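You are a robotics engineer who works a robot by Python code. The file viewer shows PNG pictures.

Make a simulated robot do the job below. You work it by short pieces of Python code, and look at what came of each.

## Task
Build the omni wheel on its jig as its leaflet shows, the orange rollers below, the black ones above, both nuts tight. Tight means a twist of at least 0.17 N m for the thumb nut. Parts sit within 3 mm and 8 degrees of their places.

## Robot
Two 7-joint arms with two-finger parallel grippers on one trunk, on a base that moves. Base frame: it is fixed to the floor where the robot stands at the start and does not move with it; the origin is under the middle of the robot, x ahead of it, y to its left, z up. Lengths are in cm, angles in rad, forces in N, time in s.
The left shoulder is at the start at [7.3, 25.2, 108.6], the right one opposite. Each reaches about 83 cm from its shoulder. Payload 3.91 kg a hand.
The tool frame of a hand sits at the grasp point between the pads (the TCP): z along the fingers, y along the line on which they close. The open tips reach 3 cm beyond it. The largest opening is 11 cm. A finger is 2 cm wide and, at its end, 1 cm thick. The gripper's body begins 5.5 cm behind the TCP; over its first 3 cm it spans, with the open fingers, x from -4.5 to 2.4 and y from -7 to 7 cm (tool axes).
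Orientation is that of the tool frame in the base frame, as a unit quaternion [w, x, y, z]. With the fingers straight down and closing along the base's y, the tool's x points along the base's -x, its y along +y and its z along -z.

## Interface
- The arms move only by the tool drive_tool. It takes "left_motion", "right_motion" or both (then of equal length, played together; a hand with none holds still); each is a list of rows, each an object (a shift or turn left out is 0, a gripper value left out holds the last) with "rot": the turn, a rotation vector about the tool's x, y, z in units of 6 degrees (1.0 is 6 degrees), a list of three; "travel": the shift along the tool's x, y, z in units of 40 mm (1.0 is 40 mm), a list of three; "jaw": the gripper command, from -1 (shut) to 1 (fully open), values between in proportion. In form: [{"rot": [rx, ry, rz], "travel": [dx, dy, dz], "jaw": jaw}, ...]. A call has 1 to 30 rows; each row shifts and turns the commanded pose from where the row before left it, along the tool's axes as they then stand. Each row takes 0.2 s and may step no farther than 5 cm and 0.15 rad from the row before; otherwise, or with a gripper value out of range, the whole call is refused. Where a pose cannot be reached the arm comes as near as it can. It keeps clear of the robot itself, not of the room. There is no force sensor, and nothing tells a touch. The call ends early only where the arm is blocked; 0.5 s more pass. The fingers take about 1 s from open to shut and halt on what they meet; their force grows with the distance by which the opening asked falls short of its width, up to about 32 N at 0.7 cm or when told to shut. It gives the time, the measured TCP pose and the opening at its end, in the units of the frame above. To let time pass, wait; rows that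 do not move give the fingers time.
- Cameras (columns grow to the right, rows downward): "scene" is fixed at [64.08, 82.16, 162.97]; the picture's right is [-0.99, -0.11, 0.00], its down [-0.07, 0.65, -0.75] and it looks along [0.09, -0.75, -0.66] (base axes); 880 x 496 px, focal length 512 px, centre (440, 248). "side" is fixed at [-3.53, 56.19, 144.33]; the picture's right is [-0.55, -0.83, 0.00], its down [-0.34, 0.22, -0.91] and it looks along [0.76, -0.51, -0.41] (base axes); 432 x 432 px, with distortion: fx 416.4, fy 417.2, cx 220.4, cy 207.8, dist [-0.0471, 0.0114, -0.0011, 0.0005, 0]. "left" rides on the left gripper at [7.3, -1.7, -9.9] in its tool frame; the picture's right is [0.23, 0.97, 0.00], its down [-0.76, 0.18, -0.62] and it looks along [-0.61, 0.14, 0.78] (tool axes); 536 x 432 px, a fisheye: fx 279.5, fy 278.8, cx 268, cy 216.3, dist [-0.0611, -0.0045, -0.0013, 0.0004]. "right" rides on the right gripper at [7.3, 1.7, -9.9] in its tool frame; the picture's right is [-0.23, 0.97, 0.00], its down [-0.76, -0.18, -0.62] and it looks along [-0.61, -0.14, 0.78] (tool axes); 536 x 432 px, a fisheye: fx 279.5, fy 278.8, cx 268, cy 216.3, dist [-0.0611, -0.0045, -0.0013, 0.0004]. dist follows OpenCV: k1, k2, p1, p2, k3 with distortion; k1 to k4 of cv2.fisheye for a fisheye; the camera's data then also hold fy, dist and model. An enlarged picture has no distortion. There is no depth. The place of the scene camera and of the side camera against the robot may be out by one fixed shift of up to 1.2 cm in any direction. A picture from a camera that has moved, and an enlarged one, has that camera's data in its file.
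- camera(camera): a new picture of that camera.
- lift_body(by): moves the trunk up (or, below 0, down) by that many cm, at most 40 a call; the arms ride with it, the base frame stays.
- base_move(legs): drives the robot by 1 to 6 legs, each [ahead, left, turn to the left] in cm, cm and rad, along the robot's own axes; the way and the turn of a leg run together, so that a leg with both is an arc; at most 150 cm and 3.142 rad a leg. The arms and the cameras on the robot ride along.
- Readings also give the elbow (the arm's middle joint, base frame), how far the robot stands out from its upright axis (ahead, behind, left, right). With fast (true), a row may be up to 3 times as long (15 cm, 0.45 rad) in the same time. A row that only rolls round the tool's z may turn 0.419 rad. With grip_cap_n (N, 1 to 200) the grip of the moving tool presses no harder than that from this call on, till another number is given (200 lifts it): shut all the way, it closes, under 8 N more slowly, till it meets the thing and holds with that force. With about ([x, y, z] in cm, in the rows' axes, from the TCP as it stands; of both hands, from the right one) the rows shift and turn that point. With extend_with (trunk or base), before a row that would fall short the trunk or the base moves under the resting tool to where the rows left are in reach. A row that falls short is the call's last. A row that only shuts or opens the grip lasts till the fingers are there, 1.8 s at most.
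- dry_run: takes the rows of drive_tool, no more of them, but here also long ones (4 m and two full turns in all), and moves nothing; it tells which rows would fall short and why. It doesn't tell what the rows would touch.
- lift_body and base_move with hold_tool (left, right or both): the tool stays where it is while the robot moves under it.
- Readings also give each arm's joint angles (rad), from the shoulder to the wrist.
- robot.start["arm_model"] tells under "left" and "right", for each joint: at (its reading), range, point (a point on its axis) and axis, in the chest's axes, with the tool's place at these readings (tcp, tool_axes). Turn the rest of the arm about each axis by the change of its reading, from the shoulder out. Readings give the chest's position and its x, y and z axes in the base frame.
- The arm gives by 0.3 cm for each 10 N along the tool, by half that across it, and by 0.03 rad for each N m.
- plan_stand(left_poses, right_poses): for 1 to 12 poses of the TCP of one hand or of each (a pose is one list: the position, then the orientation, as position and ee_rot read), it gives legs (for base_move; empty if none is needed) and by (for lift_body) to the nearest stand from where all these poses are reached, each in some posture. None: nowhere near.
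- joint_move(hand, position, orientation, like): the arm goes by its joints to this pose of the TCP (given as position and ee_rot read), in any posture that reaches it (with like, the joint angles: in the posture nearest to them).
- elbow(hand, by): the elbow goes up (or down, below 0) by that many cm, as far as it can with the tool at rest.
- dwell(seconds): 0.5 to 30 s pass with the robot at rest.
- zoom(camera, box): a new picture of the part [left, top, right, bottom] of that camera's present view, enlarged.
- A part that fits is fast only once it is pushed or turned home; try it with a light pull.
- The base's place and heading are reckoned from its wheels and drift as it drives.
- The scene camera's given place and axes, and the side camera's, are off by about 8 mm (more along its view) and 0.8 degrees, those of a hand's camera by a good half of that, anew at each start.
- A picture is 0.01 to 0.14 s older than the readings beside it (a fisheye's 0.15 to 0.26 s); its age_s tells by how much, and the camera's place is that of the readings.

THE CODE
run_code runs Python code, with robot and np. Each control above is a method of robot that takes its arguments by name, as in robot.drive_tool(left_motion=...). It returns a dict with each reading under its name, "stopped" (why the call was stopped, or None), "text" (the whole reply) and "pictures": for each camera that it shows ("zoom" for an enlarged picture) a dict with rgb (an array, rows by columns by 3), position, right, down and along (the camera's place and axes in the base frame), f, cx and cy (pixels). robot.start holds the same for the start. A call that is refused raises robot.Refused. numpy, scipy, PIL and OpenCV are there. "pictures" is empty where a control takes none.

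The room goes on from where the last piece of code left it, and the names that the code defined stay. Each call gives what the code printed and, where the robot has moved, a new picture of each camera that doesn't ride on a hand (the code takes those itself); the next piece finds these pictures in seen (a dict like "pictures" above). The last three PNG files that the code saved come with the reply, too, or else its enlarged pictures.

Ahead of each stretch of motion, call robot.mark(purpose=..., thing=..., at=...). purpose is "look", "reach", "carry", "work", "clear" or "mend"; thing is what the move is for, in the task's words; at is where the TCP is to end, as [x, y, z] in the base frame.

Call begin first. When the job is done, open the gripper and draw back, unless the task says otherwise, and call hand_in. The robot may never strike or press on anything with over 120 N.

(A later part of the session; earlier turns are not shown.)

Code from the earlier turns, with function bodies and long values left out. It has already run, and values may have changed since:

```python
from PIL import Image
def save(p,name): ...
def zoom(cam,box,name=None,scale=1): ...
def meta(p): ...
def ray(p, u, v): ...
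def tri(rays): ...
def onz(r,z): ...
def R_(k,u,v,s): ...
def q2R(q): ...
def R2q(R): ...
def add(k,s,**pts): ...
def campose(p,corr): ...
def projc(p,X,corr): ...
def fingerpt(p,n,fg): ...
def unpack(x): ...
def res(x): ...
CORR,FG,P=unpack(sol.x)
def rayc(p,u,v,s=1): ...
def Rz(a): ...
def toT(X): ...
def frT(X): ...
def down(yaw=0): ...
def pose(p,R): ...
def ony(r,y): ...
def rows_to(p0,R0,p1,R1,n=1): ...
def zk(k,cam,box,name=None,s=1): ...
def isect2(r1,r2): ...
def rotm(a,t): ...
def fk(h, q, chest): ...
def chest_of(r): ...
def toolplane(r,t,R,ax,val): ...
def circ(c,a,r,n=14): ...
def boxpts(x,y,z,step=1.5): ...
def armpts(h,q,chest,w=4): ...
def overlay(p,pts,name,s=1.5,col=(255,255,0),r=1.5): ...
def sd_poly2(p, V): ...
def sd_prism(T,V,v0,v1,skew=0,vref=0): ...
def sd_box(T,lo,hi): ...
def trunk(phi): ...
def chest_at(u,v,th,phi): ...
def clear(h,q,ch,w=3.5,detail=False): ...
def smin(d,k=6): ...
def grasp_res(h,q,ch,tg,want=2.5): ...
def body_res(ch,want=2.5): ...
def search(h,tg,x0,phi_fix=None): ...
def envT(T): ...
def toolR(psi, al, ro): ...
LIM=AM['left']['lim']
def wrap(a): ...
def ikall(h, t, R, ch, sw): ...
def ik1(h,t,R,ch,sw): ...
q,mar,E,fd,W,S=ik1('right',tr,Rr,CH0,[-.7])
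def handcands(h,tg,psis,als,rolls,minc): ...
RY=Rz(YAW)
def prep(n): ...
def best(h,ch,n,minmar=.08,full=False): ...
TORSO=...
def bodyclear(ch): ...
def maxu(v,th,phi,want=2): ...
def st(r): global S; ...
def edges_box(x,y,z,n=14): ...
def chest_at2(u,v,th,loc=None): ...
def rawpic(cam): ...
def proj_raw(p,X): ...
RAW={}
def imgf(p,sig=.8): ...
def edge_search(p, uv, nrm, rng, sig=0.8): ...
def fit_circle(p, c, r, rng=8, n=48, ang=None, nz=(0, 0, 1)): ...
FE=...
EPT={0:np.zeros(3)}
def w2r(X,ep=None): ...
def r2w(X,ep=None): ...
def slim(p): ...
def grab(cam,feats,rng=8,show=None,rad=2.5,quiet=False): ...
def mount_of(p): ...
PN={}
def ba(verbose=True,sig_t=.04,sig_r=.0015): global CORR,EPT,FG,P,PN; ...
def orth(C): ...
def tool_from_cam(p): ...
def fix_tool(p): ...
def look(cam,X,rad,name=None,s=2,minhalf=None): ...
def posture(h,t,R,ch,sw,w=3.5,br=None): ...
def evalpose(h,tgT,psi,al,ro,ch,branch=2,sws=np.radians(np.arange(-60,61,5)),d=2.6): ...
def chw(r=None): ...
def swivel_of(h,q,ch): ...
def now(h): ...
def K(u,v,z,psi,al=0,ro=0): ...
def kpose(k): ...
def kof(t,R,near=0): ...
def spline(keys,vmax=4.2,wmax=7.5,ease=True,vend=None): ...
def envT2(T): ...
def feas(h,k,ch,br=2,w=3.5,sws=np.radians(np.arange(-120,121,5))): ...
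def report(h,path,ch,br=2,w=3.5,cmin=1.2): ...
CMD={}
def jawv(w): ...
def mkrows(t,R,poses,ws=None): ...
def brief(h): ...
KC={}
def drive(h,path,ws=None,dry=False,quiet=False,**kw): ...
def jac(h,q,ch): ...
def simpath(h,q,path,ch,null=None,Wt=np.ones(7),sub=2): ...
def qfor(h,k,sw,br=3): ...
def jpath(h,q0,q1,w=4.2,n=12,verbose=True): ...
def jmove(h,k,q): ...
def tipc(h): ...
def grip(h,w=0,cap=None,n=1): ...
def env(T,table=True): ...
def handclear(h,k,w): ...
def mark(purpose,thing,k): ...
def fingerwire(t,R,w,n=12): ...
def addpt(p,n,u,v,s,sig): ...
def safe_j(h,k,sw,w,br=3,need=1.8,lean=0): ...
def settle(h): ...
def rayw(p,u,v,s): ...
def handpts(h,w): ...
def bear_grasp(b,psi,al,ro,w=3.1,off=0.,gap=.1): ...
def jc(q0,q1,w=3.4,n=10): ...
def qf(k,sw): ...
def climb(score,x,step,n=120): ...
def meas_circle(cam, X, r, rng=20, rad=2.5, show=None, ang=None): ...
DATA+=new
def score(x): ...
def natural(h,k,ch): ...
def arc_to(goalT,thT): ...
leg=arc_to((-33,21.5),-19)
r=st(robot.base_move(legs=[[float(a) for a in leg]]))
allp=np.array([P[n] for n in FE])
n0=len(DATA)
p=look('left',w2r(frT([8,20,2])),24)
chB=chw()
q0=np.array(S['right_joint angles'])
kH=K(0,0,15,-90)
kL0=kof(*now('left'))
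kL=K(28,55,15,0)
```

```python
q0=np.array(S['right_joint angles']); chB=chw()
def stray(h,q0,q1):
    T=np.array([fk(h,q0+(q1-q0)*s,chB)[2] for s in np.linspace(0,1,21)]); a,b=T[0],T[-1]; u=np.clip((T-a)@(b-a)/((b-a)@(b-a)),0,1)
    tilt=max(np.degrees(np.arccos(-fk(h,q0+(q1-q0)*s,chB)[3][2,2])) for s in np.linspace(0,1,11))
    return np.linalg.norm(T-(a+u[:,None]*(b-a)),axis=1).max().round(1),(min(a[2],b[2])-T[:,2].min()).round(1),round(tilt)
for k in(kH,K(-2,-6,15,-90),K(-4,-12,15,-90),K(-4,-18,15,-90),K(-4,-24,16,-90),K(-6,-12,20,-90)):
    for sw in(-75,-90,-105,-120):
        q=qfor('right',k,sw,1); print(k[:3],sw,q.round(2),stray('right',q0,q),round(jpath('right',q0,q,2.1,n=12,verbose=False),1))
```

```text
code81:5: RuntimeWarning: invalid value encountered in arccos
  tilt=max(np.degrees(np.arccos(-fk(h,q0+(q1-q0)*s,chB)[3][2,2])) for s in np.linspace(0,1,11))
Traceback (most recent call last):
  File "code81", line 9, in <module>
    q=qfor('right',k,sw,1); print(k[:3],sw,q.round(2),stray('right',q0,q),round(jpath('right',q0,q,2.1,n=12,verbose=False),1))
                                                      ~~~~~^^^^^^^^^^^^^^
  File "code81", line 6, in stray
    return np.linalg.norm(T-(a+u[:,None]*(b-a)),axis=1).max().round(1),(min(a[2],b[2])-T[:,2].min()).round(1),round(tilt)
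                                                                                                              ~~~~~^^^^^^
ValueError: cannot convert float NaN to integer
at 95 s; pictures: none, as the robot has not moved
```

```python
def stray(h,q0,q1):
    F=[fk(h,q0+(q1-q0)*s,chB) for s in np.linspace(0,1,21)]; T=np.array([f[2] for f in F]); a,b=T[0],T[-1]; u=np.clip((T-a)@(b-a)/((b-a)@(b-a)),0,1)
    return float(np.linalg.norm(T-(a+u[:,None]*(b-a)),axis=1).max().round(1)),float((min(a[2],b[2])-T[:,2].min()).round(1)),round(max(np.degrees(np.arccos(min(1,-f[3][2,2]))) for f in F))
for k in(kH,K(-2,-6,15,-90),K(-4,-12,15,-90),K(-4,-18,15,-90),K(-4,-24,16,-90),K(-6,-12,20,-90)):
    for sw in(-75,-90,-105,-120):
        q=qfor('right',k,sw,1); print(k[:3],sw,q.round(2),stray('right',q0,q),round(jpath('right',q0,q,2.1,n=12,verbose=False),1))
```

```text
[ 0.  0. 15.] -75 [ 2.12  0.51 -1.84  2.05 -1.43  1.35 -0.42] (18.1, 0.0, 36) 6.2
[ 0.  0. 15.] -90 [ 1.88  0.54 -1.56  2.05 -1.56  1.58 -0.4 ] (19.3, 0.0, 29) 6.2
[ 0.  0. 15.] -105 [ 1.63  0.51 -1.29  2.05 -1.68  1.81 -0.42] (20.6, 1.6, 24) 6.1
[ 0.  0. 15.] -120 [ 1.41  0.42 -1.04  2.05 -1.82  2.04 -0.46] (22.2, 3.2, 20) 5.3
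[-2. -6. 15.] -75 [ 2.17  0.7  -1.9   2.13 -1.44  1.34 -0.54] (18.6, 0.0, 31) 6.5
[-2. -6. 15.] -90 [ 1.88  0.73 -1.57  2.13 -1.56  1.58 -0.52] (19.7, 0.1, 24) 6.5
[-2. -6. 15.] -105 [ 1.59  0.7  -1.23  2.13 -1.67  1.81 -0.53] (20.8, 1.0, 19) 6.5
[-2. -6. 15.] -120 [ 1.35  0.59 -0.95  2.13 -1.8   2.05 -0.57] (22.0, 2.1, 15) 6.5
[ -4. -12.  15.] -75 [ 2.23  0.88 -1.98  2.17 -1.45  1.34 -0.69] (19.4, 0.1, 27) 6.6
[ -4. -12.  15.] -90 [ 1.88  0.92 -1.57  2.17 -1.56  1.58 -0.68] (20.2, 0.1, 19) 6.6
[ -4. -12.  15.] -105 [ 1.53  0.88 -1.15  2.17 -1.67  1.82 -0.69] (20.6, 0.5, 14) 6.6
[ -4. -12.  15.] -120 [ 1.26  0.75 -0.82  2.17 -1.79  2.05 -0.73] (21.2, 1.2, 11) 6.7
[ -4. -18.  15.] -75 [ 2.29  0.99 -2.07  2.09 -1.44  1.34 -0.89] (19.5, 0.4, 25) 6.3
[ -4. -18.  15.] -90 [ 1.88  1.05 -1.57  2.09 -1.56  1.58 -0.87] (20.0, 0.2, 16) 6.4
[ -4. -18.  15.] -105 [ 1.48  0.99 -1.08  2.09 -1.68  1.81 -0.88] (19.9, 0.3, 11) 6.4
[ -4. -18.  15.] -120 [ 1.19  0.86 -0.71  2.09 -1.81  2.04 -0.93] (20.1, 0.6, 8) 6.4
[ -4. -24.  16.] -75 [ 2.38  1.07 -2.15  1.98 -1.4   1.37 -1.09] (18.5, 0.9, 24) 5.0
[ -4. -24.  16.] -90 [ 1.92  1.14 -1.59  1.98 -1.54  1.59 -1.07] (18.8, 0.4, 15) 5.4
[ -4. -24.  16.] -105 [ 1.46  1.08 -1.02  1.98 -1.67  1.82 -1.08] (18.4, 0.2, 9) 5.8
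[ -4. -24.  16.] -120 [ 1.17  0.94 -0.62  1.98 -1.82  2.04 -1.12] (18.3, 0.3, 6) 5.9
[ -6. -12.  20.] -75 [ 2.39  0.92 -1.99  2.22 -1.31  1.4  -0.7 ] (18.4, 0.2, 29) 6.8
[ -6. -12.  20.] -90 [ 2.01  0.96 -1.55  2.22 -1.42  1.63 -0.66] (19.0, 0.5, 21) 6.8
[ -6. -12.  20.] -105 [ 1.64  0.91 -1.11  2.22 -1.51  1.87 -0.63] (19.1, 1.0, 15) 6.8
[ -6. -12.  20.] -120 [ 1.37  0.78 -0.78  2.22 -1.61  2.12 -0.63] (19.6, 1.7, 13) 6.8
at 95 s; pictures: none, as the robot has not moved
```

```python
bst=[]
for u in(-9,-6,-3):
    for v in(-26,-22,-18):
        for z in(12,15,18,22):
            for sw in(-95,-100,-105,-110,-115):
                k=K(u,v,z,-100); q=qfor('right',k,sw,1)
                if np.minimum(q-LIM[:,0],LIM[:,1]-q).min()>.05: bst.append((stray('right',q0,q),k,sw,q))
bst.sort(key=lambda a:a[0][0])
for b in bst[:5]: print(b)
# straight in joints to a posture just past the shoulder's crossing
for qm3 in([.8,1.35,-.45],[.6,1.4,-.25],[1.0,1.3,-.6],[.5,1.5,-.15]):
    for q4 in(2.0,2.2):
        qq=np.r_[qm3,q4,0,1,0]; Ps=fk('right',qq,chB)[0]; k=K(*(toT(Ps[5])-[0,0,22]),-100); sw=np.degrees(swivel_of('right',qq,chB)); q=qfor('right',k,sw,1)
        print(k[:3].round(1),round(sw),q.round(2),stray('right',q0,q),round(jpath('right',q0,q,2.1,n=10,verbose=False),1))
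```

```text
((12.7, 0.3, 8), array([  -9.,  -26.,   22., -100.,    0.,    0.]), -105, array([ 1.561,  1.237, -0.967,  2.072, -1.506,  1.893, -0.928]))
((13.1, 0.4, 10), array([  -9.,  -26.,   22., -100.,    0.,    0.]), -100, array([ 1.768,  1.271, -1.211,  2.072, -1.468,  1.816, -0.935]))
((13.6, 0.7, 13), array([  -9.,  -26.,   22., -100.,    0.,    0.]), -95, array([ 2.013,  1.286, -1.496,  2.072, -1.43 ,  1.739, -0.945]))
((13.7, 0.0, 5), array([  -9.,  -26.,   18., -100.,    0.,    0.]), -110, array([ 1.215,  1.179, -0.677,  2.095, -1.642,  1.925, -0.949]))
((13.8, 0.4, 9), array([  -9.,  -22.,   22., -100.,    0.,    0.]), -105, array([ 1.592,  1.183, -0.994,  2.159, -1.477,  1.895, -0.783]))
[-12.5 -33.3  12. ] -101 [ 0.8   1.35 -0.45  2.   -1.72  1.71 -1.22] (11.7, 0.0, 6) 5.9
[-13.7 -27.3  12.9] -101 [ 0.8   1.35 -0.45  2.2  -1.69  1.74 -1.02] (11.3, 0.0, 5) 7.0
[-14.3 -34.7  12.5] -99 [ 0.6   1.4  -0.25  2.   -1.7   1.69 -1.28] (9.8, 0.0, 6) 5.9
[-15.1 -28.7  13.3] -100 [ 0.6   1.4  -0.25  2.2  -1.67  1.71 -1.08] (9.5, 0.0, 4) 7.1
[-10.7 -31.8  13.5] -104 [ 1.    1.3  -0.6   2.   -1.71  1.77 -1.16] (12.9, 0.0, 6) 6.0
[-12.3 -25.9  14.4] -104 [ 1.    1.3  -0.6   2.2  -1.67  1.79 -0.96] (12.6, 0.0, 5) 7.0
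[-15.5 -35.7  14.6] -95 [ 0.5   1.5  -0.15  2.   -1.61  1.65 -1.3 ] (8.1, 0.0, 5) 5.9
[-16.1 -29.6  14.8] -95 [ 0.5   1.5  -0.15  2.2  -1.6   1.66 -1.1 ] (7.7, 0.0, 4) 7.2
at 95 s; pictures: none, as the robot has not moved
```

```python
mark('carry','bearing',K(0,0,4.2,-90))
safe_j('right',K(-8,-25,18,-100),-108,2.1,br=1,need=4)
kH=K(0,0,10,-90)
safe_j('right',kH,-80,2.1,br=1,need=1.5)
assert 2.0<S['right_width']<2.15
allp=np.array([P[n] for n in FE])
p=look('right',w2r(frT([0,0,4])),10); overlay(p,w2r(allp),'a.png',2,r=2)
p=look('left',w2r(P['tc']),12); overlay(p,w2r(allp),'b.png',2,r=2)
p=look('scene',frT([0,0,8]),8,'c.png',1.5)
```

```text
room 6.4 margin 0.11
Traceback (most recent call last):
  File "code84", line 3, in <module>
    safe_j('right',K(-8,-25,18,-100),-108,2.1,br=1,need=4)
    ~~~~~~^^^^^^^^^^^^^^^^^^^^^^^^^^^^^^^^^^^^^^^^^^^^^^^^
  File "code59", line 5, in safe_j
    return jmove(h,k,q)
  File "code42", line 23, in jmove
    r=st(robot.joint_move(hand=h,position=[float(a) for a in w2r(t)],orientation=[float(a) for a in R2q(Rr_)],like=[float(a) for a in q]))
         ~~~~~~~~~~~~~~~~^^^^^^^^^^^^^^^^^^^^^^^^^^^^^^^^^^^^^^^^^^^^^^^^^^^^^^^^^^^^^^^^^^^^^^^^^^^^^^^^^^^^^^^^^^^^^^^^^^^^^^^^^^^^^^^^
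Refused: it found no way there; nothing moved
at 95 s; pictures: scene, side
```

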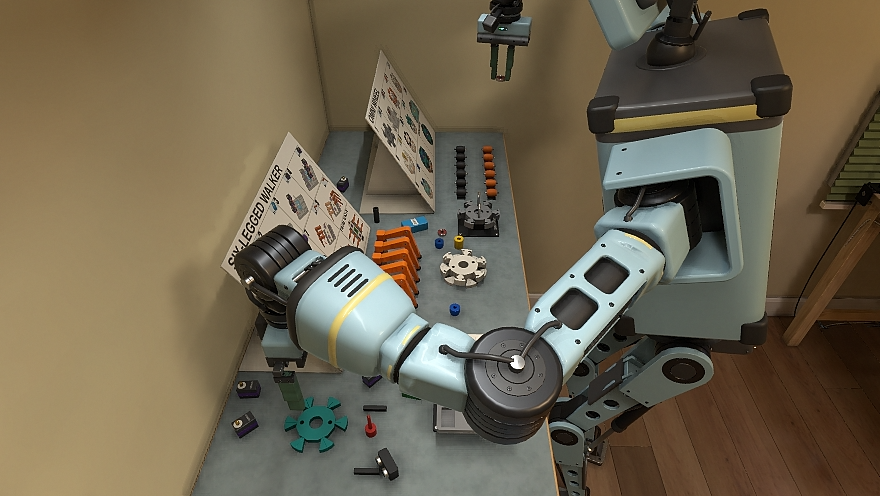

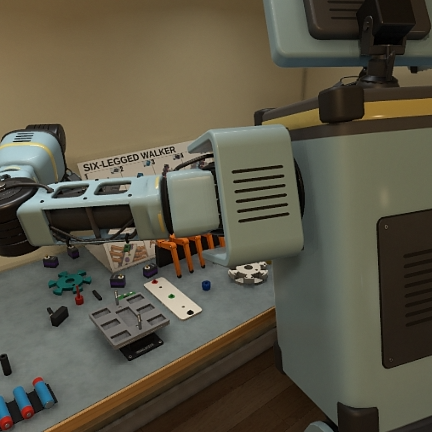

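```python
now('right'); Image.fromarray(RAW['right'][1]['rgb']).resize((1072,864),Image.LANCZOS).save('a.png')
zk('t1','scene',[440,0,880,250],'b.png',1.5)
k0=kof(*now('right'),-90); print(k0,np.degrees(swivel_of('right',S['right_joint angles'],chB)))
for keys in([k0,K(0,0,10,-90)],[k0,K(0,0,4,-90)],[k0,K(-14,-29,13,-100),K(-6,-16,10,-95),K(0,0,10,-90)],[k0,K(-4.2,-34,1.5,-90)],[k0,K(4,17,1,-90)]):
    path=spline(keys); drive('right',path,dry=True)
for k in(K(0,0,10,-90),K(0,0,4,-90),K(-4.2,-12,1.5,-90),K(-4.2,-34,1.5,-90),K(3.8,-34,1.5,-90),K(4,17,1,-90)):
    q,mar,cf,c,sw=feas('right',k,chB,3); i=mar.argmax(); print(k[:3],mar[i].round(2),sw[i],q[i].round(2))
```

```text
[  -4.375  -14.675   31.001 -102.827   -0.075    0.189] -57.140363916282894
right hand would fall short: row 7, 8 (row 7: joint 1, 2 at its end (1 is at the shoulder); short by 1.7 cm and 0.017 rad; another posture of the arm reaches the last pose; with extend_with the robot looks for a place from which the rows are in reach)
right hand would fall short: row 8, 9, 10 (row 8: joint 1, 2 at its end (1 is at the shoulder); short by 1.6 cm and 0.017 rad; another posture of the arm reaches the last pose; with extend_with the robot looks for a place from which the rows are in reach)
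right hand would fall short: row 15, 16 (row 15: joint 1, 2 at its end (1 is at the shoulder); short by 1.3 cm and 0.0 rad; another posture of the arm reaches the last pose; with extend_with the robot looks for a place from which the rows are in reach)
every row is in reach
right hand would fall short: row 6, 7, 8, 9, 10, 11, 12, 13 (row 6: joint 1, 2 at its end (1 is at the shoulder); short by 2.1 cm and 0.017 rad; another posture of the arm reaches the last pose; with extend_with the robot looks for a place from which the rows are in reach)
[ 0.  0. 10.] -0.06 -80.0 [-1.19  2.63  1.33  2.04 -1.59  1.36 -0.4 ]
[0. 0. 4.] -0.11 -75.0 [-1.22  2.67  1.18  2.   -1.68  1.22 -0.38]
[ -4.2 -12.    1.5] 0.14 -59.99999999999999 [-1.01  2.43  0.8   2.09 -1.69  0.96 -0.59]
[ -4.2 -34.    1.5] 0.31 -50.0 [-0.84  2.2   0.51  1.66 -1.32  0.87 -1.43]
[  3.8 -34.    1.5] 0.14 -45.0 [-0.98  2.43  0.58  1.35 -1.08  0.89 -1.57]
[ 4. 17.  1.] -0.56 -105.00000000000001 [-1.65  3.13  1.56  1.61 -1.95  1.57 -0.32]
at 95 s; pictures: scene, side, a.png, b.png
```

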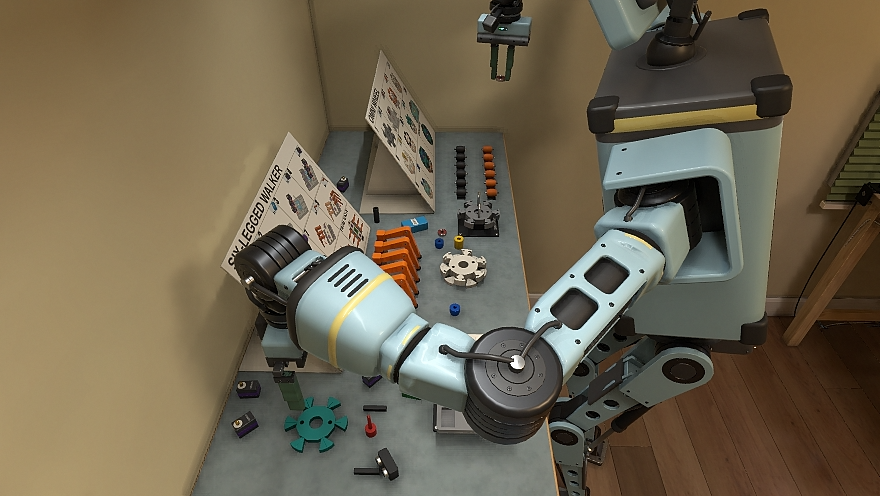

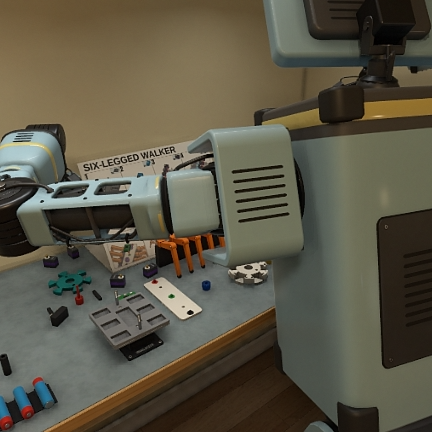

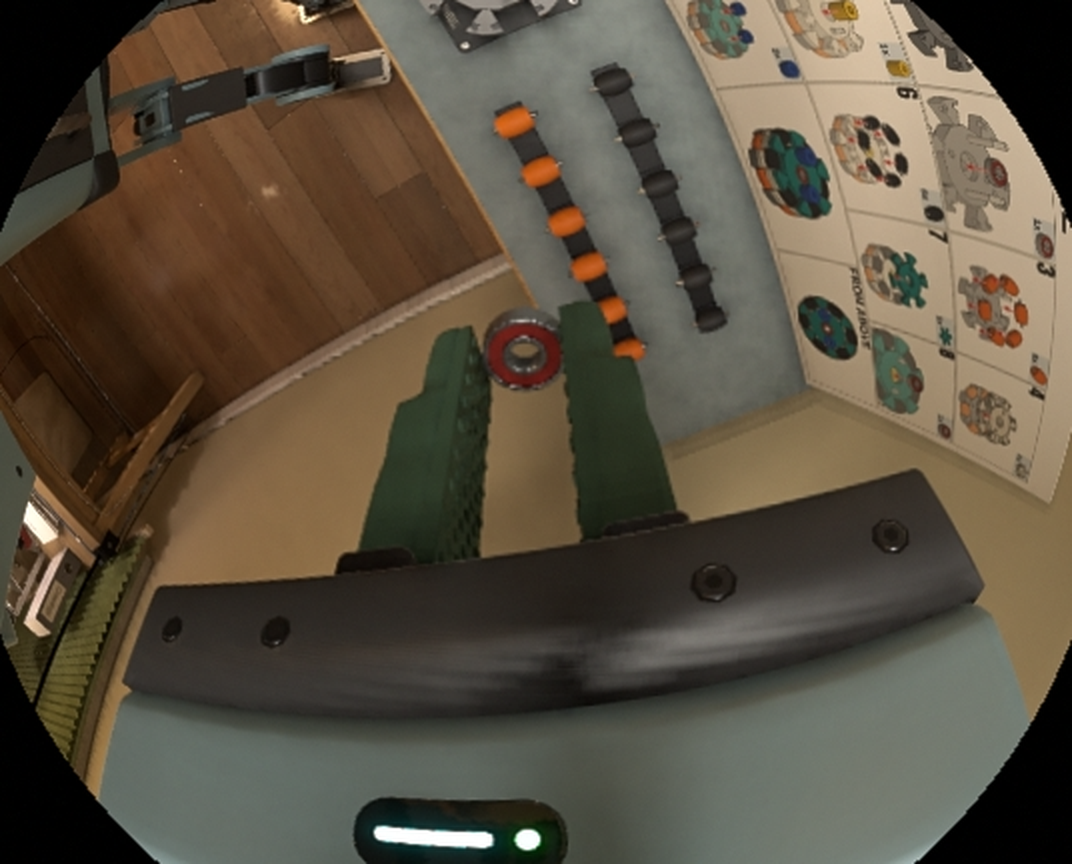

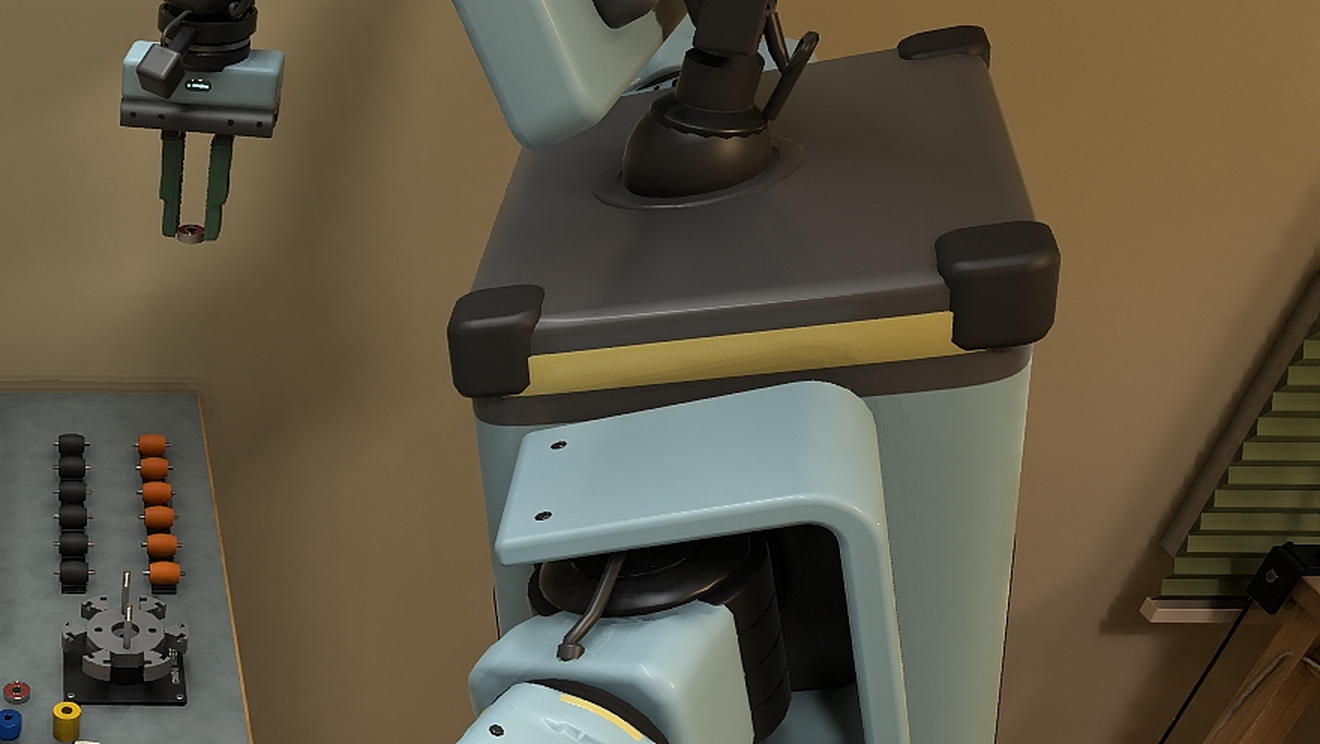

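```python
print(FE); print(CORR); print(EPT)
p=robot.camera(camera='scene')['pictures']['scene']; save(p,'sc.png')
p=robot.camera(camera='side')['pictures']['side']; save(p,'sd.png')
p=robot.camera(camera='right')['pictures']['right']; save(p,'rt.png')
```

```text
{'holeN': 0.33, 'holeF': 0.33, 'ctr': 1.14, 'whN': 0.35, 'whF': 0.35, 'wc': 1.13, 'thN': 0.35, 'thF': 0.35, 'tc': 1.14, 'dblk': 0.79, 'dgrn': 0.79, 'dred': 0.79, 'dhN': 0.35, 'dhF': 0.35, 'scrNL': 0.27, 'scrNR': 0.27, 'scrFL': 0.27, 'wsR': 0.27, 'wsL': 0.27, 'nut1': 0.31}
{'scene': array([-1.24 ,  0.047, -0.618,  0.006, -0.004, -0.001]), 'side': array([-0.406, -0.033,  0.403,  0.004, -0.007, -0.   ]), 'left': array([ 0.004, -0.048,  0.326, -0.005,  0.004, -0.001]), 'right': array([ 0.13 , -0.015,  0.526, -0.003,  0.011,  0.008])}
{0: array([0., 0., 0.]), 1: array([-0.05 ,  0.199,  0.006]), 2: array([0.122, 0.077, 0.006]), 3: array([0.259, 0.974, 0.02 ])}
at 95 s; pictures: sc.png, sd.png, rt.png
```

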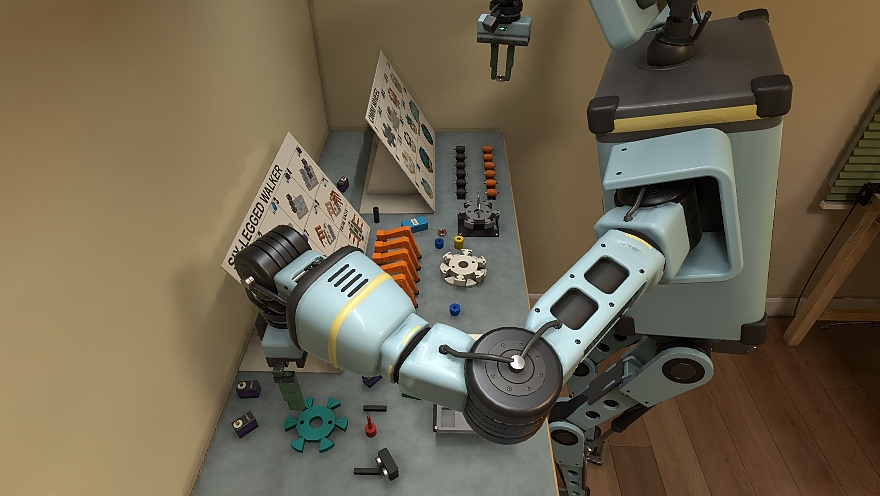

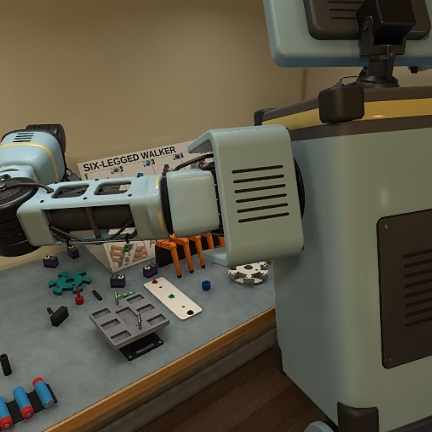

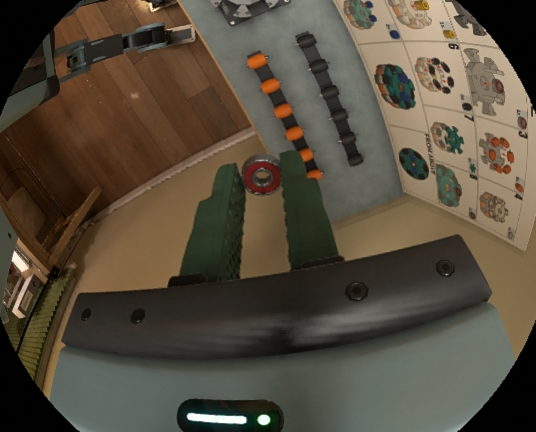

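```python
q0=np.array(S['right_joint angles']); ch=chw()
print('shoulder',toT(fk('right',q0,ch)[0][1]).round(1),'elbow',toT(fk('right',q0,ch)[0][3]).round(1))
res=[]
for u in(-14,-8,-2):
  for v in(-28,-20,-12,-4,4):
    for z in(10,14,20,28):
      for psi in(-100,):
        for sw in(-70,-85,-100,-115,-130,-145):
            k=K(u,v,z,psi); q=qfor('right',k,sw,1)
            if not np.isfinite(q).all(): continue
            mar=np.minimum(q-LIM[:,0],LIM[:,1]-q).min()
            if mar<.05: continue
            s=stray('right',q0,q)
            if s[0]>18 or s[1]>3.5: continue
            c=jpath('right',q0,q,2.2,n=10,verbose=False)
            res.append((round(c,1),s,k[:4].tolist(),sw,q.round(2).tolist()))
res.sort(key=lambda r:-r[0]); print(len(res))
for r in res[:25]: print(r)
res.sort(key=lambda r:r[1][0])
print()
for r in res[:15]: print(r)
```

```text
shoulder [-38.2  -3.2  36.4] elbow [-31.8 -27.8  58.1]
73
(np.float64(7.6), (14.4, 0.0, 4), [-14.0, -20.0, 10.0, -100.0], -100, [0.99, 1.28, -0.77, 2.37, -1.77, 1.69, -0.77])
(np.float64(7.6), (14.5, 1.2, 19), [-14.0, -12.0, 28.0, -100.0], -100, [2.01, 1.09, -1.19, 2.39, -1.14, 1.86, -0.36])
(np.float64(7.5), (17.4, 0.0, 8), [-14.0, -20.0, 10.0, -100.0], -85, [1.91, 1.36, -1.79, 2.37, -1.69, 1.44, -0.73])
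(np.float64(7.5), (15.0, 0.4, 18), [-14.0, -20.0, 20.0, -100.0], -85, [2.58, 1.32, -2.13, 2.36, -1.37, 1.55, -0.76])
(np.float64(7.5), (14.7, 0.0, 37), [-14.0, -4.0, 28.0, -100.0], -70, [2.66, 0.84, -1.85, 2.44, -0.98, 1.41, -0.27])
(np.float64(7.5), (14.9, 0.1, 30), [-14.0, -4.0, 28.0, -100.0], -85, [2.3, 0.86, -1.47, 2.44, -1.06, 1.63, -0.13])
(np.float64(7.4), (13.8, 0.0, 4), [-14.0, -20.0, 10.0, -100.0], -115, [0.66, 1.08, -0.35, 2.37, -1.86, 1.93, -0.83])
(np.float64(7.4), (16.8, 0.0, 12), [-14.0, -20.0, 14.0, -100.0], -85, [2.21, 1.35, -1.95, 2.38, -1.56, 1.48, -0.73])
(np.float64(7.4), (13.8, 0.0, 4), [-14.0, -20.0, 14.0, -100.0], -100, [1.19, 1.31, -0.85, 2.38, -1.64, 1.73, -0.74])
(np.float64(7.4), (12.8, 0.0, 6), [-14.0, -20.0, 20.0, -100.0], -100, [1.58, 1.33, -1.05, 2.36, -1.44, 1.79, -0.71])
(np.float64(7.4), (11.6, 2.2, 25), [-14.0, -20.0, 28.0, -100.0], -85, [2.88, 1.24, -2.21, 2.27, -1.14, 1.65, -0.8])
(np.float64(7.4), (10.6, 1.3, 14), [-14.0, -20.0, 28.0, -100.0], -100, [2.11, 1.29, -1.34, 2.27, -1.21, 1.87, -0.7])
(np.float64(7.4), (15.4, 0.9, 26), [-14.0, -12.0, 28.0, -100.0], -85, [2.53, 1.11, -1.77, 2.39, -1.08, 1.63, -0.48])
(np.float64(7.4), (15.0, 1.2, 26), [-14.0, -4.0, 28.0, -100.0], -100, [1.97, 0.79, -1.11, 2.44, -1.11, 1.85, -0.01])
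(np.float64(7.2), (13.1, 0.0, 42), [-14.0, 4.0, 28.0, -100.0], -70, [2.47, 0.57, -1.58, 2.41, -0.99, 1.41, 0.04])
(np.float64(7.2), (13.5, 0.0, 37), [-14.0, 4.0, 28.0, -100.0], -85, [2.19, 0.54, -1.32, 2.41, -1.07, 1.63, 0.17])
(np.float64(7.2), (14.0, 1.6, 34), [-14.0, 4.0, 28.0, -100.0], -100, [1.94, 0.46, -1.09, 2.41, -1.13, 1.85, 0.29])
(np.float64(7.2), (16.8, 0.0, 27), [-8.0, -4.0, 20.0, -100.0], -85, [2.09, 0.78, -1.61, 2.34, -1.37, 1.55, -0.19])
(np.float64(7.2), (17.6, 0.7, 22), [-8.0, -4.0, 20.0, -100.0], -100, [1.78, 0.74, -1.27, 2.34, -1.45, 1.79, -0.15])
(np.float64(7.1), (17.3, 0.0, 32), [-8.0, -4.0, 14.0, -100.0], -70, [2.27, 0.71, -2.02, 2.35, -1.47, 1.23, -0.18])
(np.float64(7.1), (15.9, 0.0, 35), [-8.0, -4.0, 20.0, -100.0], -70, [2.4, 0.73, -1.94, 2.34, -1.28, 1.31, -0.25])
(np.float64(7.0), (10.9, 0.0, 5), [-14.0, -28.0, 14.0, -100.0], -100, [0.84, 1.39, -0.47, 2.19, -1.65, 1.73, -1.04])
(np.float64(7.0), (10.6, 0.0, 5), [-14.0, -28.0, 20.0, -100.0], -100, [1.37, 1.44, -0.85, 2.18, -1.49, 1.79, -1.02])
(np.float64(7.0), (17.7, 0.2, 31), [-8.0, -12.0, 20.0, -100.0], -70, [2.55, 0.92, -2.15, 2.29, -1.28, 1.31, -0.53])
(np.float64(7.0), (15.9, 0.0, 38), [-8.0, 4.0, 14.0, -100.0], -70, [2.2, 0.45, -1.9, 2.32, -1.47, 1.24, 0.06])

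(np.float64(6.7), (8.8, 1.6, 13), [-14.0, -28.0, 28.0, -100.0], -100, [2.28, 1.41, -1.57, 2.1, -1.3, 1.88, -1.01])
(np.float64(7.4), (10.6, 1.3, 14), [-14.0, -20.0, 28.0, -100.0], -100, [2.11, 1.29, -1.34, 2.27, -1.21, 1.87, -0.7])
(np.float64(7.0), (10.6, 0.0, 5), [-14.0, -28.0, 20.0, -100.0], -100, [1.37, 1.44, -0.85, 2.18, -1.49, 1.79, -1.02])
(np.float64(7.0), (10.9, 0.0, 5), [-14.0, -28.0, 14.0, -100.0], -100, [0.84, 1.39, -0.47, 2.19, -1.65, 1.73, -1.04])
(np.float64(6.9), (11.4, 0.0, 5), [-14.0, -28.0, 10.0, -100.0], -100, [0.65, 1.34, -0.39, 2.18, -1.76, 1.68, -1.06])
(np.float64(7.4), (11.6, 2.2, 25), [-14.0, -20.0, 28.0, -100.0], -85, [2.88, 1.24, -2.21, 2.27, -1.14, 1.65, -0.8])
(np.float64(6.9), (11.6, 0.0, 4), [-14.0, -28.0, 10.0, -100.0], -115, [0.49, 1.12, -0.1, 2.18, -1.88, 1.91, -1.12])
(np.float64(5.2), (12.2, 2.3, 15), [-8.0, -28.0, 28.0, -100.0], -100, [2.08, 1.23, -1.4, 1.93, -1.37, 1.89, -1.01])
(np.float64(7.4), (12.8, 0.0, 6), [-14.0, -20.0, 20.0, -100.0], -100, [1.58, 1.33, -1.05, 2.36, -1.44, 1.79, -0.71])
(np.float64(7.2), (13.1, 0.0, 42), [-14.0, 4.0, 28.0, -100.0], -70, [2.47, 0.57, -1.58, 2.41, -0.99, 1.41, 0.04])
(np.float64(7.2), (13.5, 0.0, 37), [-14.0, 4.0, 28.0, -100.0], -85, [2.19, 0.54, -1.32, 2.41, -1.07, 1.63, 0.17])
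(np.float64(6.5), (13.6, 3.2, 33), [-8.0, -20.0, 28.0, -100.0], -70, [2.9, 1.0, -2.38, 2.1, -1.08, 1.45, -0.89])
(np.float64(7.4), (13.8, 0.0, 4), [-14.0, -20.0, 10.0, -100.0], -115, [0.66, 1.08, -0.35, 2.37, -1.86, 1.93, -0.83])
(np.float64(7.4), (13.8, 0.0, 4), [-14.0, -20.0, 14.0, -100.0], -100, [1.19, 1.31, -0.85, 2.38, -1.64, 1.73, -0.74])
(np.float64(7.2), (14.0, 1.6, 34), [-14.0, 4.0, 28.0, -100.0], -100, [1.94, 0.46, -1.09, 2.41, -1.13, 1.85, 0.29])
at 95 s; pictures: none, as the robot has not moved
```

```python
from scipy.spatial import cKDTree
TW=cKDTree(TORSO@ch[1].T+ch[0])
def selfroom(h,q0,q1,w=2.2):
    m=[]
    for s in np.linspace(0,1,15):
        a=armpts(h,q0+(q1-q0)*s,ch,w); m.append(TW.query(np.vstack([a['body'],a['tips'],a['fore']]))[0].min())
    return round(min(m),1)
def stray2(h,q0,q1):
    ss=np.linspace(0,1,21); T=np.array([fk(h,q0+(q1-q0)*s,ch)[2] for s in ss]); return round(np.linalg.norm(T-(T[0]+ss[:,None]*(T[-1]-T[0])),axis=1).max(),1)
print(TORSO.min(0),TORSO.max(0),len(TORSO))
cands=[(K(-8,-4,20,-100),-85),(K(-11,-2,22,-95),-85),(K(-12,-4,26,-100),-85),(K(-14,-12,28,-100),-95),(K(-14,-20,28,-100),-95),(K(-14,-28,28,-100),-100),(K(-14,-28,20,-100),-100)]
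for k,sw in cands:
    q=qfor('right',k,sw,1); print(k[:4],sw,q.round(2),stray('right',q0,q),stray2('right',q0,q),selfroom('right',q0,q),round(jpath('right',q0,q,2.2,verbose=False),1))
q=qfor('right',*cands[0],1); jpath('right',q0,q,2.2)
```

```text
[-17. -31. -46.] [15. 31. 42.] 2712
[  -8.   -4.   20. -100.] -85 [ 2.09  0.78 -1.61  2.34 -1.37  1.55 -0.19] (16.8, 0.0, 27) 18.7 10.3 7.1
[-11.  -2.  22. -95.] -85 [ 2.13  0.75 -1.54  2.42 -1.29  1.56 -0.16] (15.5, 0.0, 29) 17.5 7.1 7.3
[ -12.   -4.   26. -100.] -85 [ 2.24  0.83 -1.51  2.41 -1.15  1.61 -0.15] (15.3, 0.0, 29) 16.6 7.1 7.4
[ -14.  -12.   28. -100.] -95 [ 2.18  1.11 -1.38  2.39 -1.12  1.78 -0.4 ] (14.9, 1.1, 21) 15.5 9.8 7.5
[ -14.  -20.   28. -100.] -95 [ 2.39  1.3  -1.66  2.27 -1.19  1.79 -0.73] (11.2, 1.6, 18) 16.6 12.2 7.4
[ -14.  -28.   28. -100.] -100 [ 2.28  1.41 -1.57  2.1  -1.3   1.88 -1.01] (8.8, 1.6, 13) 16.9 16.0 6.7
[ -14.  -28.   20. -100.] -100 [ 1.37  1.44 -0.85  2.18 -1.49  1.79 -1.02] (10.6, 0.0, 5) 13.9 15.3 6.9
0.0 [  -4.4  -14.7   31.  -102.8   -0.1    0. ] right 14.9 sw -57
0.08 [  -7.3  -20.6   32.  -114.4    1.1   -2.8] right 13.3 sw -62
0.17 [ -10.4  -24.7   31.6 -123.9    4.9   -3.7] right 11.9 sw -68
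0.25 [ -12.8  -26.7   30.  -131.1    9.8   -2.5] right 10.4 sw -76
0.33 [ -14.   -27.    27.7 -135.7   15.     0.3] right 8.9 sw -84
0.42 [ -13.9  -25.5   25.2 -137.8   19.6    3.8] right 7.8 sw -90
0.5 [ -12.7  -22.7   23.2 -137.1   23.1    7.1] right 7.2 sw -96
0.58 [ -11.1  -18.9   21.8 -133.8   25.2    9.2] right 7.1 sw -100
0.67 [  -9.5  -14.6   21.1 -128.    25.4    9.7] right 7.3 sw -103
0.75 [  -8.4  -10.5   20.8 -120.5   23.2    8.5] right 7.4 sw -103
0.83 [  -7.9   -6.9   20.6 -112.6   18.3    6.1] right 8.2 sw -100
0.92 [  -7.9   -4.7   20.3 -105.4   10.5    3.2] right 10.0 sw -94
1.0 [  -8.   -4.   20. -100.    0.    0.] right 12.1 sw -85
at 95 s; pictures: none, as the robot has not moved
```

```python
done=None
for k,sw in cands:
    q=qfor('right',k,sw,1)
    mark('carry','bearing',k)
    try:
        jmove('right',k,q); done=(k,sw); break
    except robot.Refused as e:
        print(k[:4],sw,'refused:',e)
print(done)
if done is not None: print(S['text'])
```

```text
[  -8.   -4.   20. -100.] -85 refused: it found no way there; nothing moved
[-11.  -2.  22. -95.] -85 refused: it found no way there; nothing moved
[ -12.   -4.   26. -100.] -85 refused: it found no way there; nothing moved
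[ -14.  -12.   28. -100.] -95 refused: it found no way there; nothing moved
[ -14.  -20.   28. -100.] -95 refused: it found no way there; nothing moved
t=100.8 stopped=None k=[-14.   -28.01  28.01 -99.98  -0.08   0.11] w=2.06 sw=-101 q=[ 2.2   1.4  -1.49  2.09 -1.31  1.9  -1.01] chest=[ 34.3   0.9 122.3] err=[ 0.01 -0.    0.01] [-0.06  0.12  0.02]
dq [-0.079 -0.     0.081 -0.001 -0.008  0.012  0.003]
(array([ -14.,  -28.,   28., -100.,    0.,    0.]), -100)
clock: 100.8
left_position: [89.4, 41.35, 103.13]
left_ee_rot: [0.0, -0.059, 0.998, -0.002]
left_width: 10.99
left_joint angles: [1.464, 1.264, -1.038, 1.534, 1.45, -1.712, 0.576]
left_elbow: [60.71, 52.07, 118.11]
right_position: [57.35, -46.02, 116.16]
right_ee_rot: [0.0, 0.726, 0.687, -0.001]
right_width: 2.06
right_joint angles: [2.197, 1.405, -1.489, 2.094, -1.309, 1.895, -1.009]
right_elbow: [30.97, -57.42, 124.61]
trunk travel left (down, up): [-47.1, 4.3]
robot x, y, heading: [32.42, 1.12, -0.227]
stands out: [50.8, 28.0, 62.6, 64.3]
chest position: [34.27, 0.9, 122.32]
chest axes: [[0.9318, -0.2174, -0.2908], [0.2272, 0.9739, 0.0], [0.2832, -0.066, 0.9568]]
at 101 s; pictures: scene, side
```

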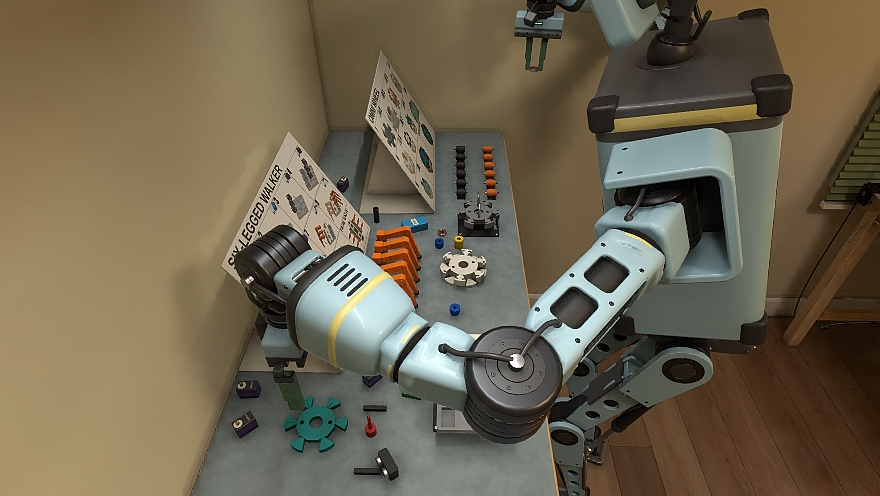

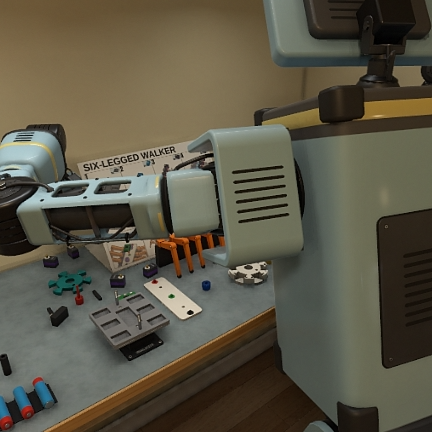

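```python
p=robot.camera(camera='right')['pictures']['right']; save(p,'rt.png')
path=spline([KC['right'],K(-5,-14,21,-95),K(0,0,11,-90)])
Q=simpath('right',np.array(S['right_joint angles']),path,chw())
for k,q in zip(path,Q): print(k[:4].round(1),q.round(2),round(np.degrees(swivel_of('right',q,chw()))),clear('right',q,chw(),2.2,True))
drive('right',path,dry=True);
```

```text
[-12.9 -26.6  27.4 -99.5] [ 2.18  1.37 -1.5   2.11 -1.31  1.86 -0.97] -99 {}
[-10.8 -23.7  26.1 -98.5] [ 2.16  1.29 -1.52  2.13 -1.32  1.81 -0.89] -96 {}
[ -8.8 -20.7  24.7 -97.4] [ 2.13  1.2  -1.54  2.15 -1.33  1.75 -0.82] -94 {}
[ -6.9 -17.8  23.1 -96.3] [ 2.1   1.11 -1.56  2.16 -1.36  1.7  -0.74] -92 {}
[ -5.3 -14.7  21.4 -95.3] [ 2.07  1.01 -1.58  2.16 -1.39  1.65 -0.67] -90 {}
[ -4.  -11.7  19.6 -94.2] [ 2.03  0.92 -1.6   2.16 -1.43  1.6  -0.61] -88 {}
[ -2.7  -8.7  17.6 -93.1] [ 1.99  0.82 -1.62  2.14 -1.47  1.56 -0.55] -87 {}
[ -1.6  -5.7  15.4 -92. ] [ 1.96  0.72 -1.65  2.12 -1.52  1.52 -0.49] -86 {}
[ -0.7  -2.7  13.2 -91. ] [ 1.92  0.62 -1.67  2.08 -1.57  1.49 -0.45] -86 {}
[ -0.2  -0.8  11.7 -90.3] [ 1.89  0.56 -1.69  2.06 -1.6   1.47 -0.42] -86 {}
[ -0.  -0.  11. -90.] [ 1.88  0.54 -1.7   2.05 -1.62  1.46 -0.41] -86 {'jig': 5.4}
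every row is in reach
at 101 s; pictures: scene, side, rt.png
```

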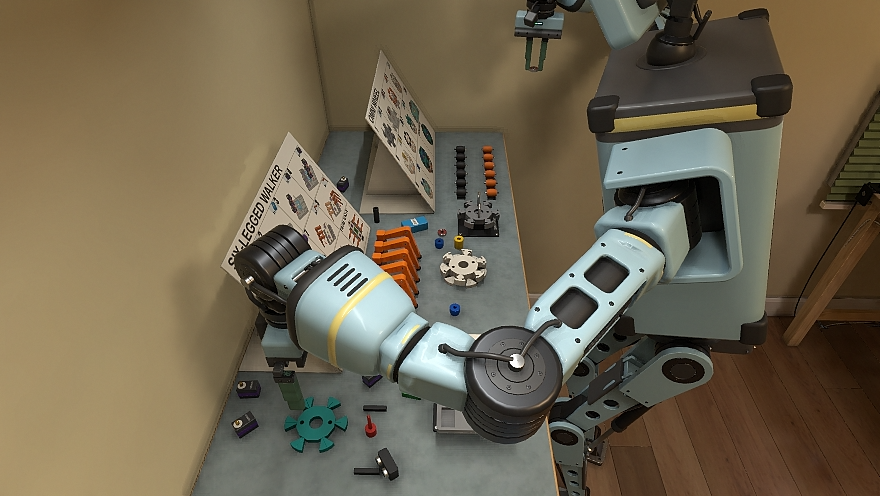

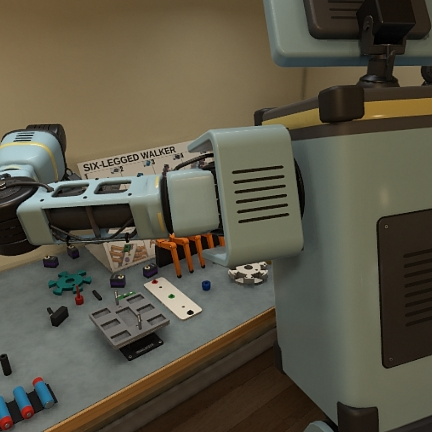

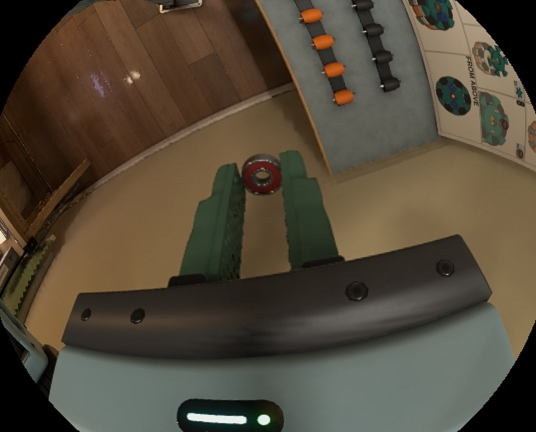

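```python
mark('carry','bearing',K(0,0,4,-90))
drive('right',np.vstack([path,path[-1]]))
p=robot.camera(camera='right')['pictures']['right']; save(p,'rt.png')
z=look('right',w2r(P['ctr']),7,'h1.png',2)
overlay(z,[circ(w2r(P['ctr']),np.array([0,0,1.]),1.14,30),circ(w2r(P['holeN']),np.array([0,0,1.]),.33,12),circ(w2r(P['holeF']),np.array([0,0,1.]),.33,12)],'h1.png',2,r=1)
```

```text
t=103.4 stopped=None k=[ -0.08   0.07  10.94 -90.31  -0.09   0.11] w=2.06 sw=-85 q=[ 1.88  0.53 -1.7   2.05 -1.61  1.46 -0.4 ] chest=[ 34.3   0.9 122.3] err=[-0.07  0.08 -0.06] [-0.09  0.11 -0.31]
at 103 s; pictures: scene, side, rt.png, h1.png
```

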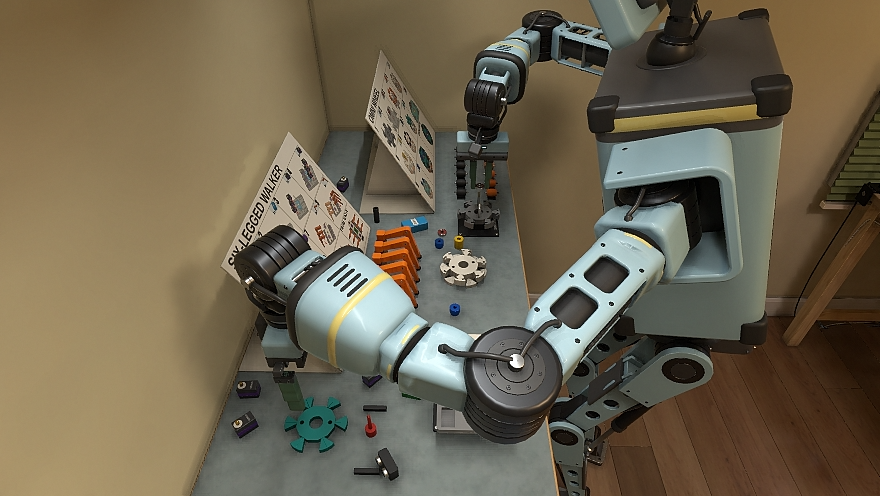

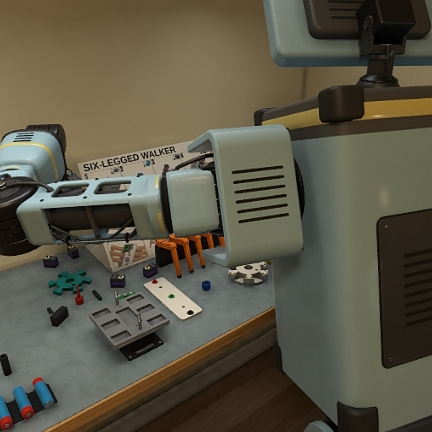

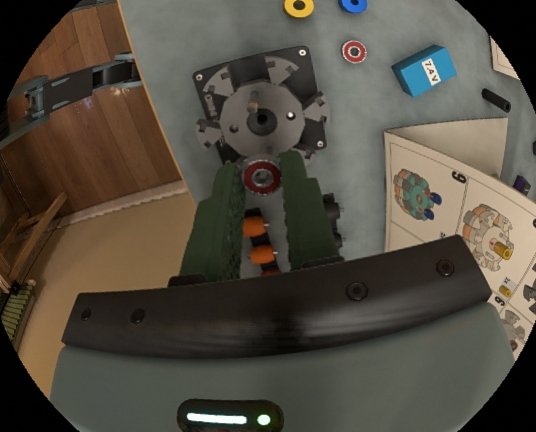

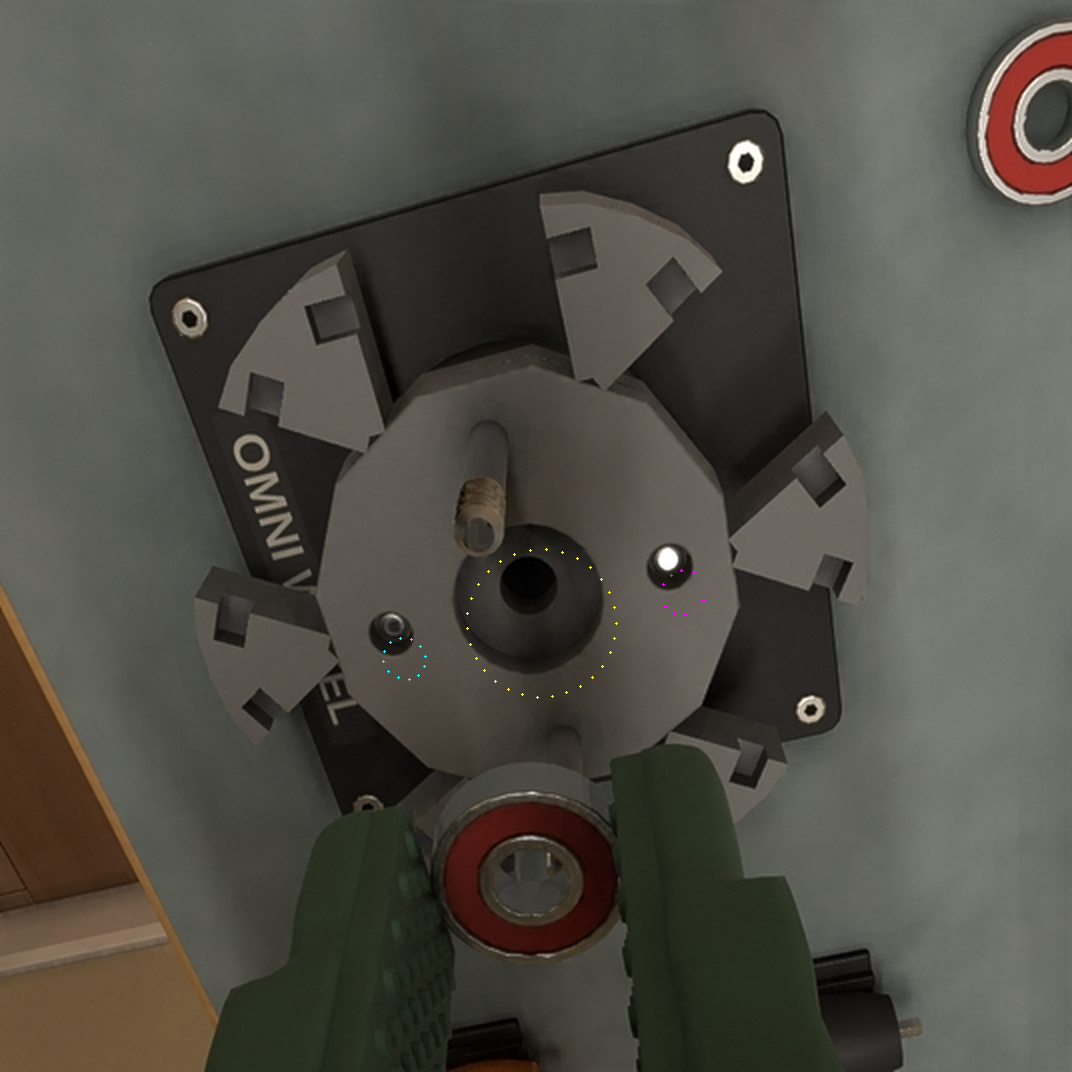

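```python
print([ (d[0]['cam'],d[0]['clock'],d[1]) for d in DATA if d[0]['ep']==3])
D1=grab('right',['holeN','holeF','ctr','scrNL','scrFL'],rng=45,rad=3.5)
D2=grab('left',['thN','thF','tc'],rng=45,rad=3.5)
p=robot.camera(camera='left')['pictures']['left']; save(p,'lt.png')
```

```text
[]
right holeN [-16.4 -24.7] 0.302 0.75 1.2 False 1389
right holeF [-14.5 -23.7] 0.312 0.55 1.5 False 1295
right ctr [-14.3 -26.3] 1.146 0.35 1.0 False 1370
right scrNL [-24.4 -17.4] 0.329 0.98 0.5 False 1142
right scrFL [ -6.3 -24.4] 0.213 0.62 2.3 False 1012
left thN [ 2.9 -2. ] 0.363 0.14 1.2 True 1400
left thF [ 2.9 -1.5] 0.362 0.17 1.2 True 1628
left tc [ 2.6 -2.2] 1.151 0.27 1.1 False 1526
at 103 s; pictures: lt.png
```

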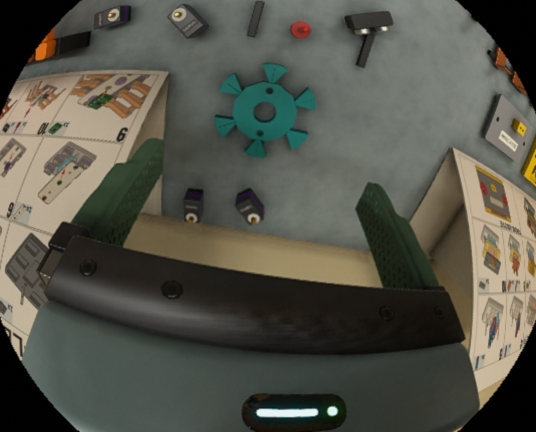

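```python
def enh(p,name,s=2,lo=None,hi=None,gam=0.8):
    a=np.asarray(p['rgb']).astype(float); lo=np.percentile(a,1) if lo is None else lo; hi=np.percentile(a,99) if hi is None else hi
    a=np.clip((a-lo)/(hi-lo),0,1)**gam*255; im=Image.fromarray(a.astype(np.uint8)); im=im.resize((int(im.width*s),int(im.height*s)),Image.LANCZOS)
    if name: im.save(name)
    return im
HZ={}
HZ['a0']=z
c=P['ctr']+RY@np.array([-.2,.35,0])
HZ['a_c']=look('right',w2r(c),3.0); enh(HZ['a_c'],'a.png',2,0,140)
for th in (0,60,120,180,300):
    X=c+RY@np.array([4.2*np.cos(np.radians(th)),4.2*np.sin(np.radians(th)),-.1])
    HZ['a%d'%(th+1000)]=look('right',w2r(X),1.9)
enh(HZ['a1060'],'b.png',2,0,140); enh(HZ['a1000'],'c.png',2,0,140)
print({k:(round(v['f']),v['rgb'].shape) for k,v in HZ.items()})
```

```text
{'a0': (649, (536, 536, 3)), 'a_c': (1580, (536, 536, 3)), 'a1000': (1424, (536, 536, 3)), 'a1060': (1251, (536, 536, 3)), 'a1120': (1262, (536, 536, 3)), 'a1180': (1537, (536, 536, 3)), 'a1300': (1701, (536, 536, 3))}
at 103 s; pictures: a.png, b.png, c.png
```

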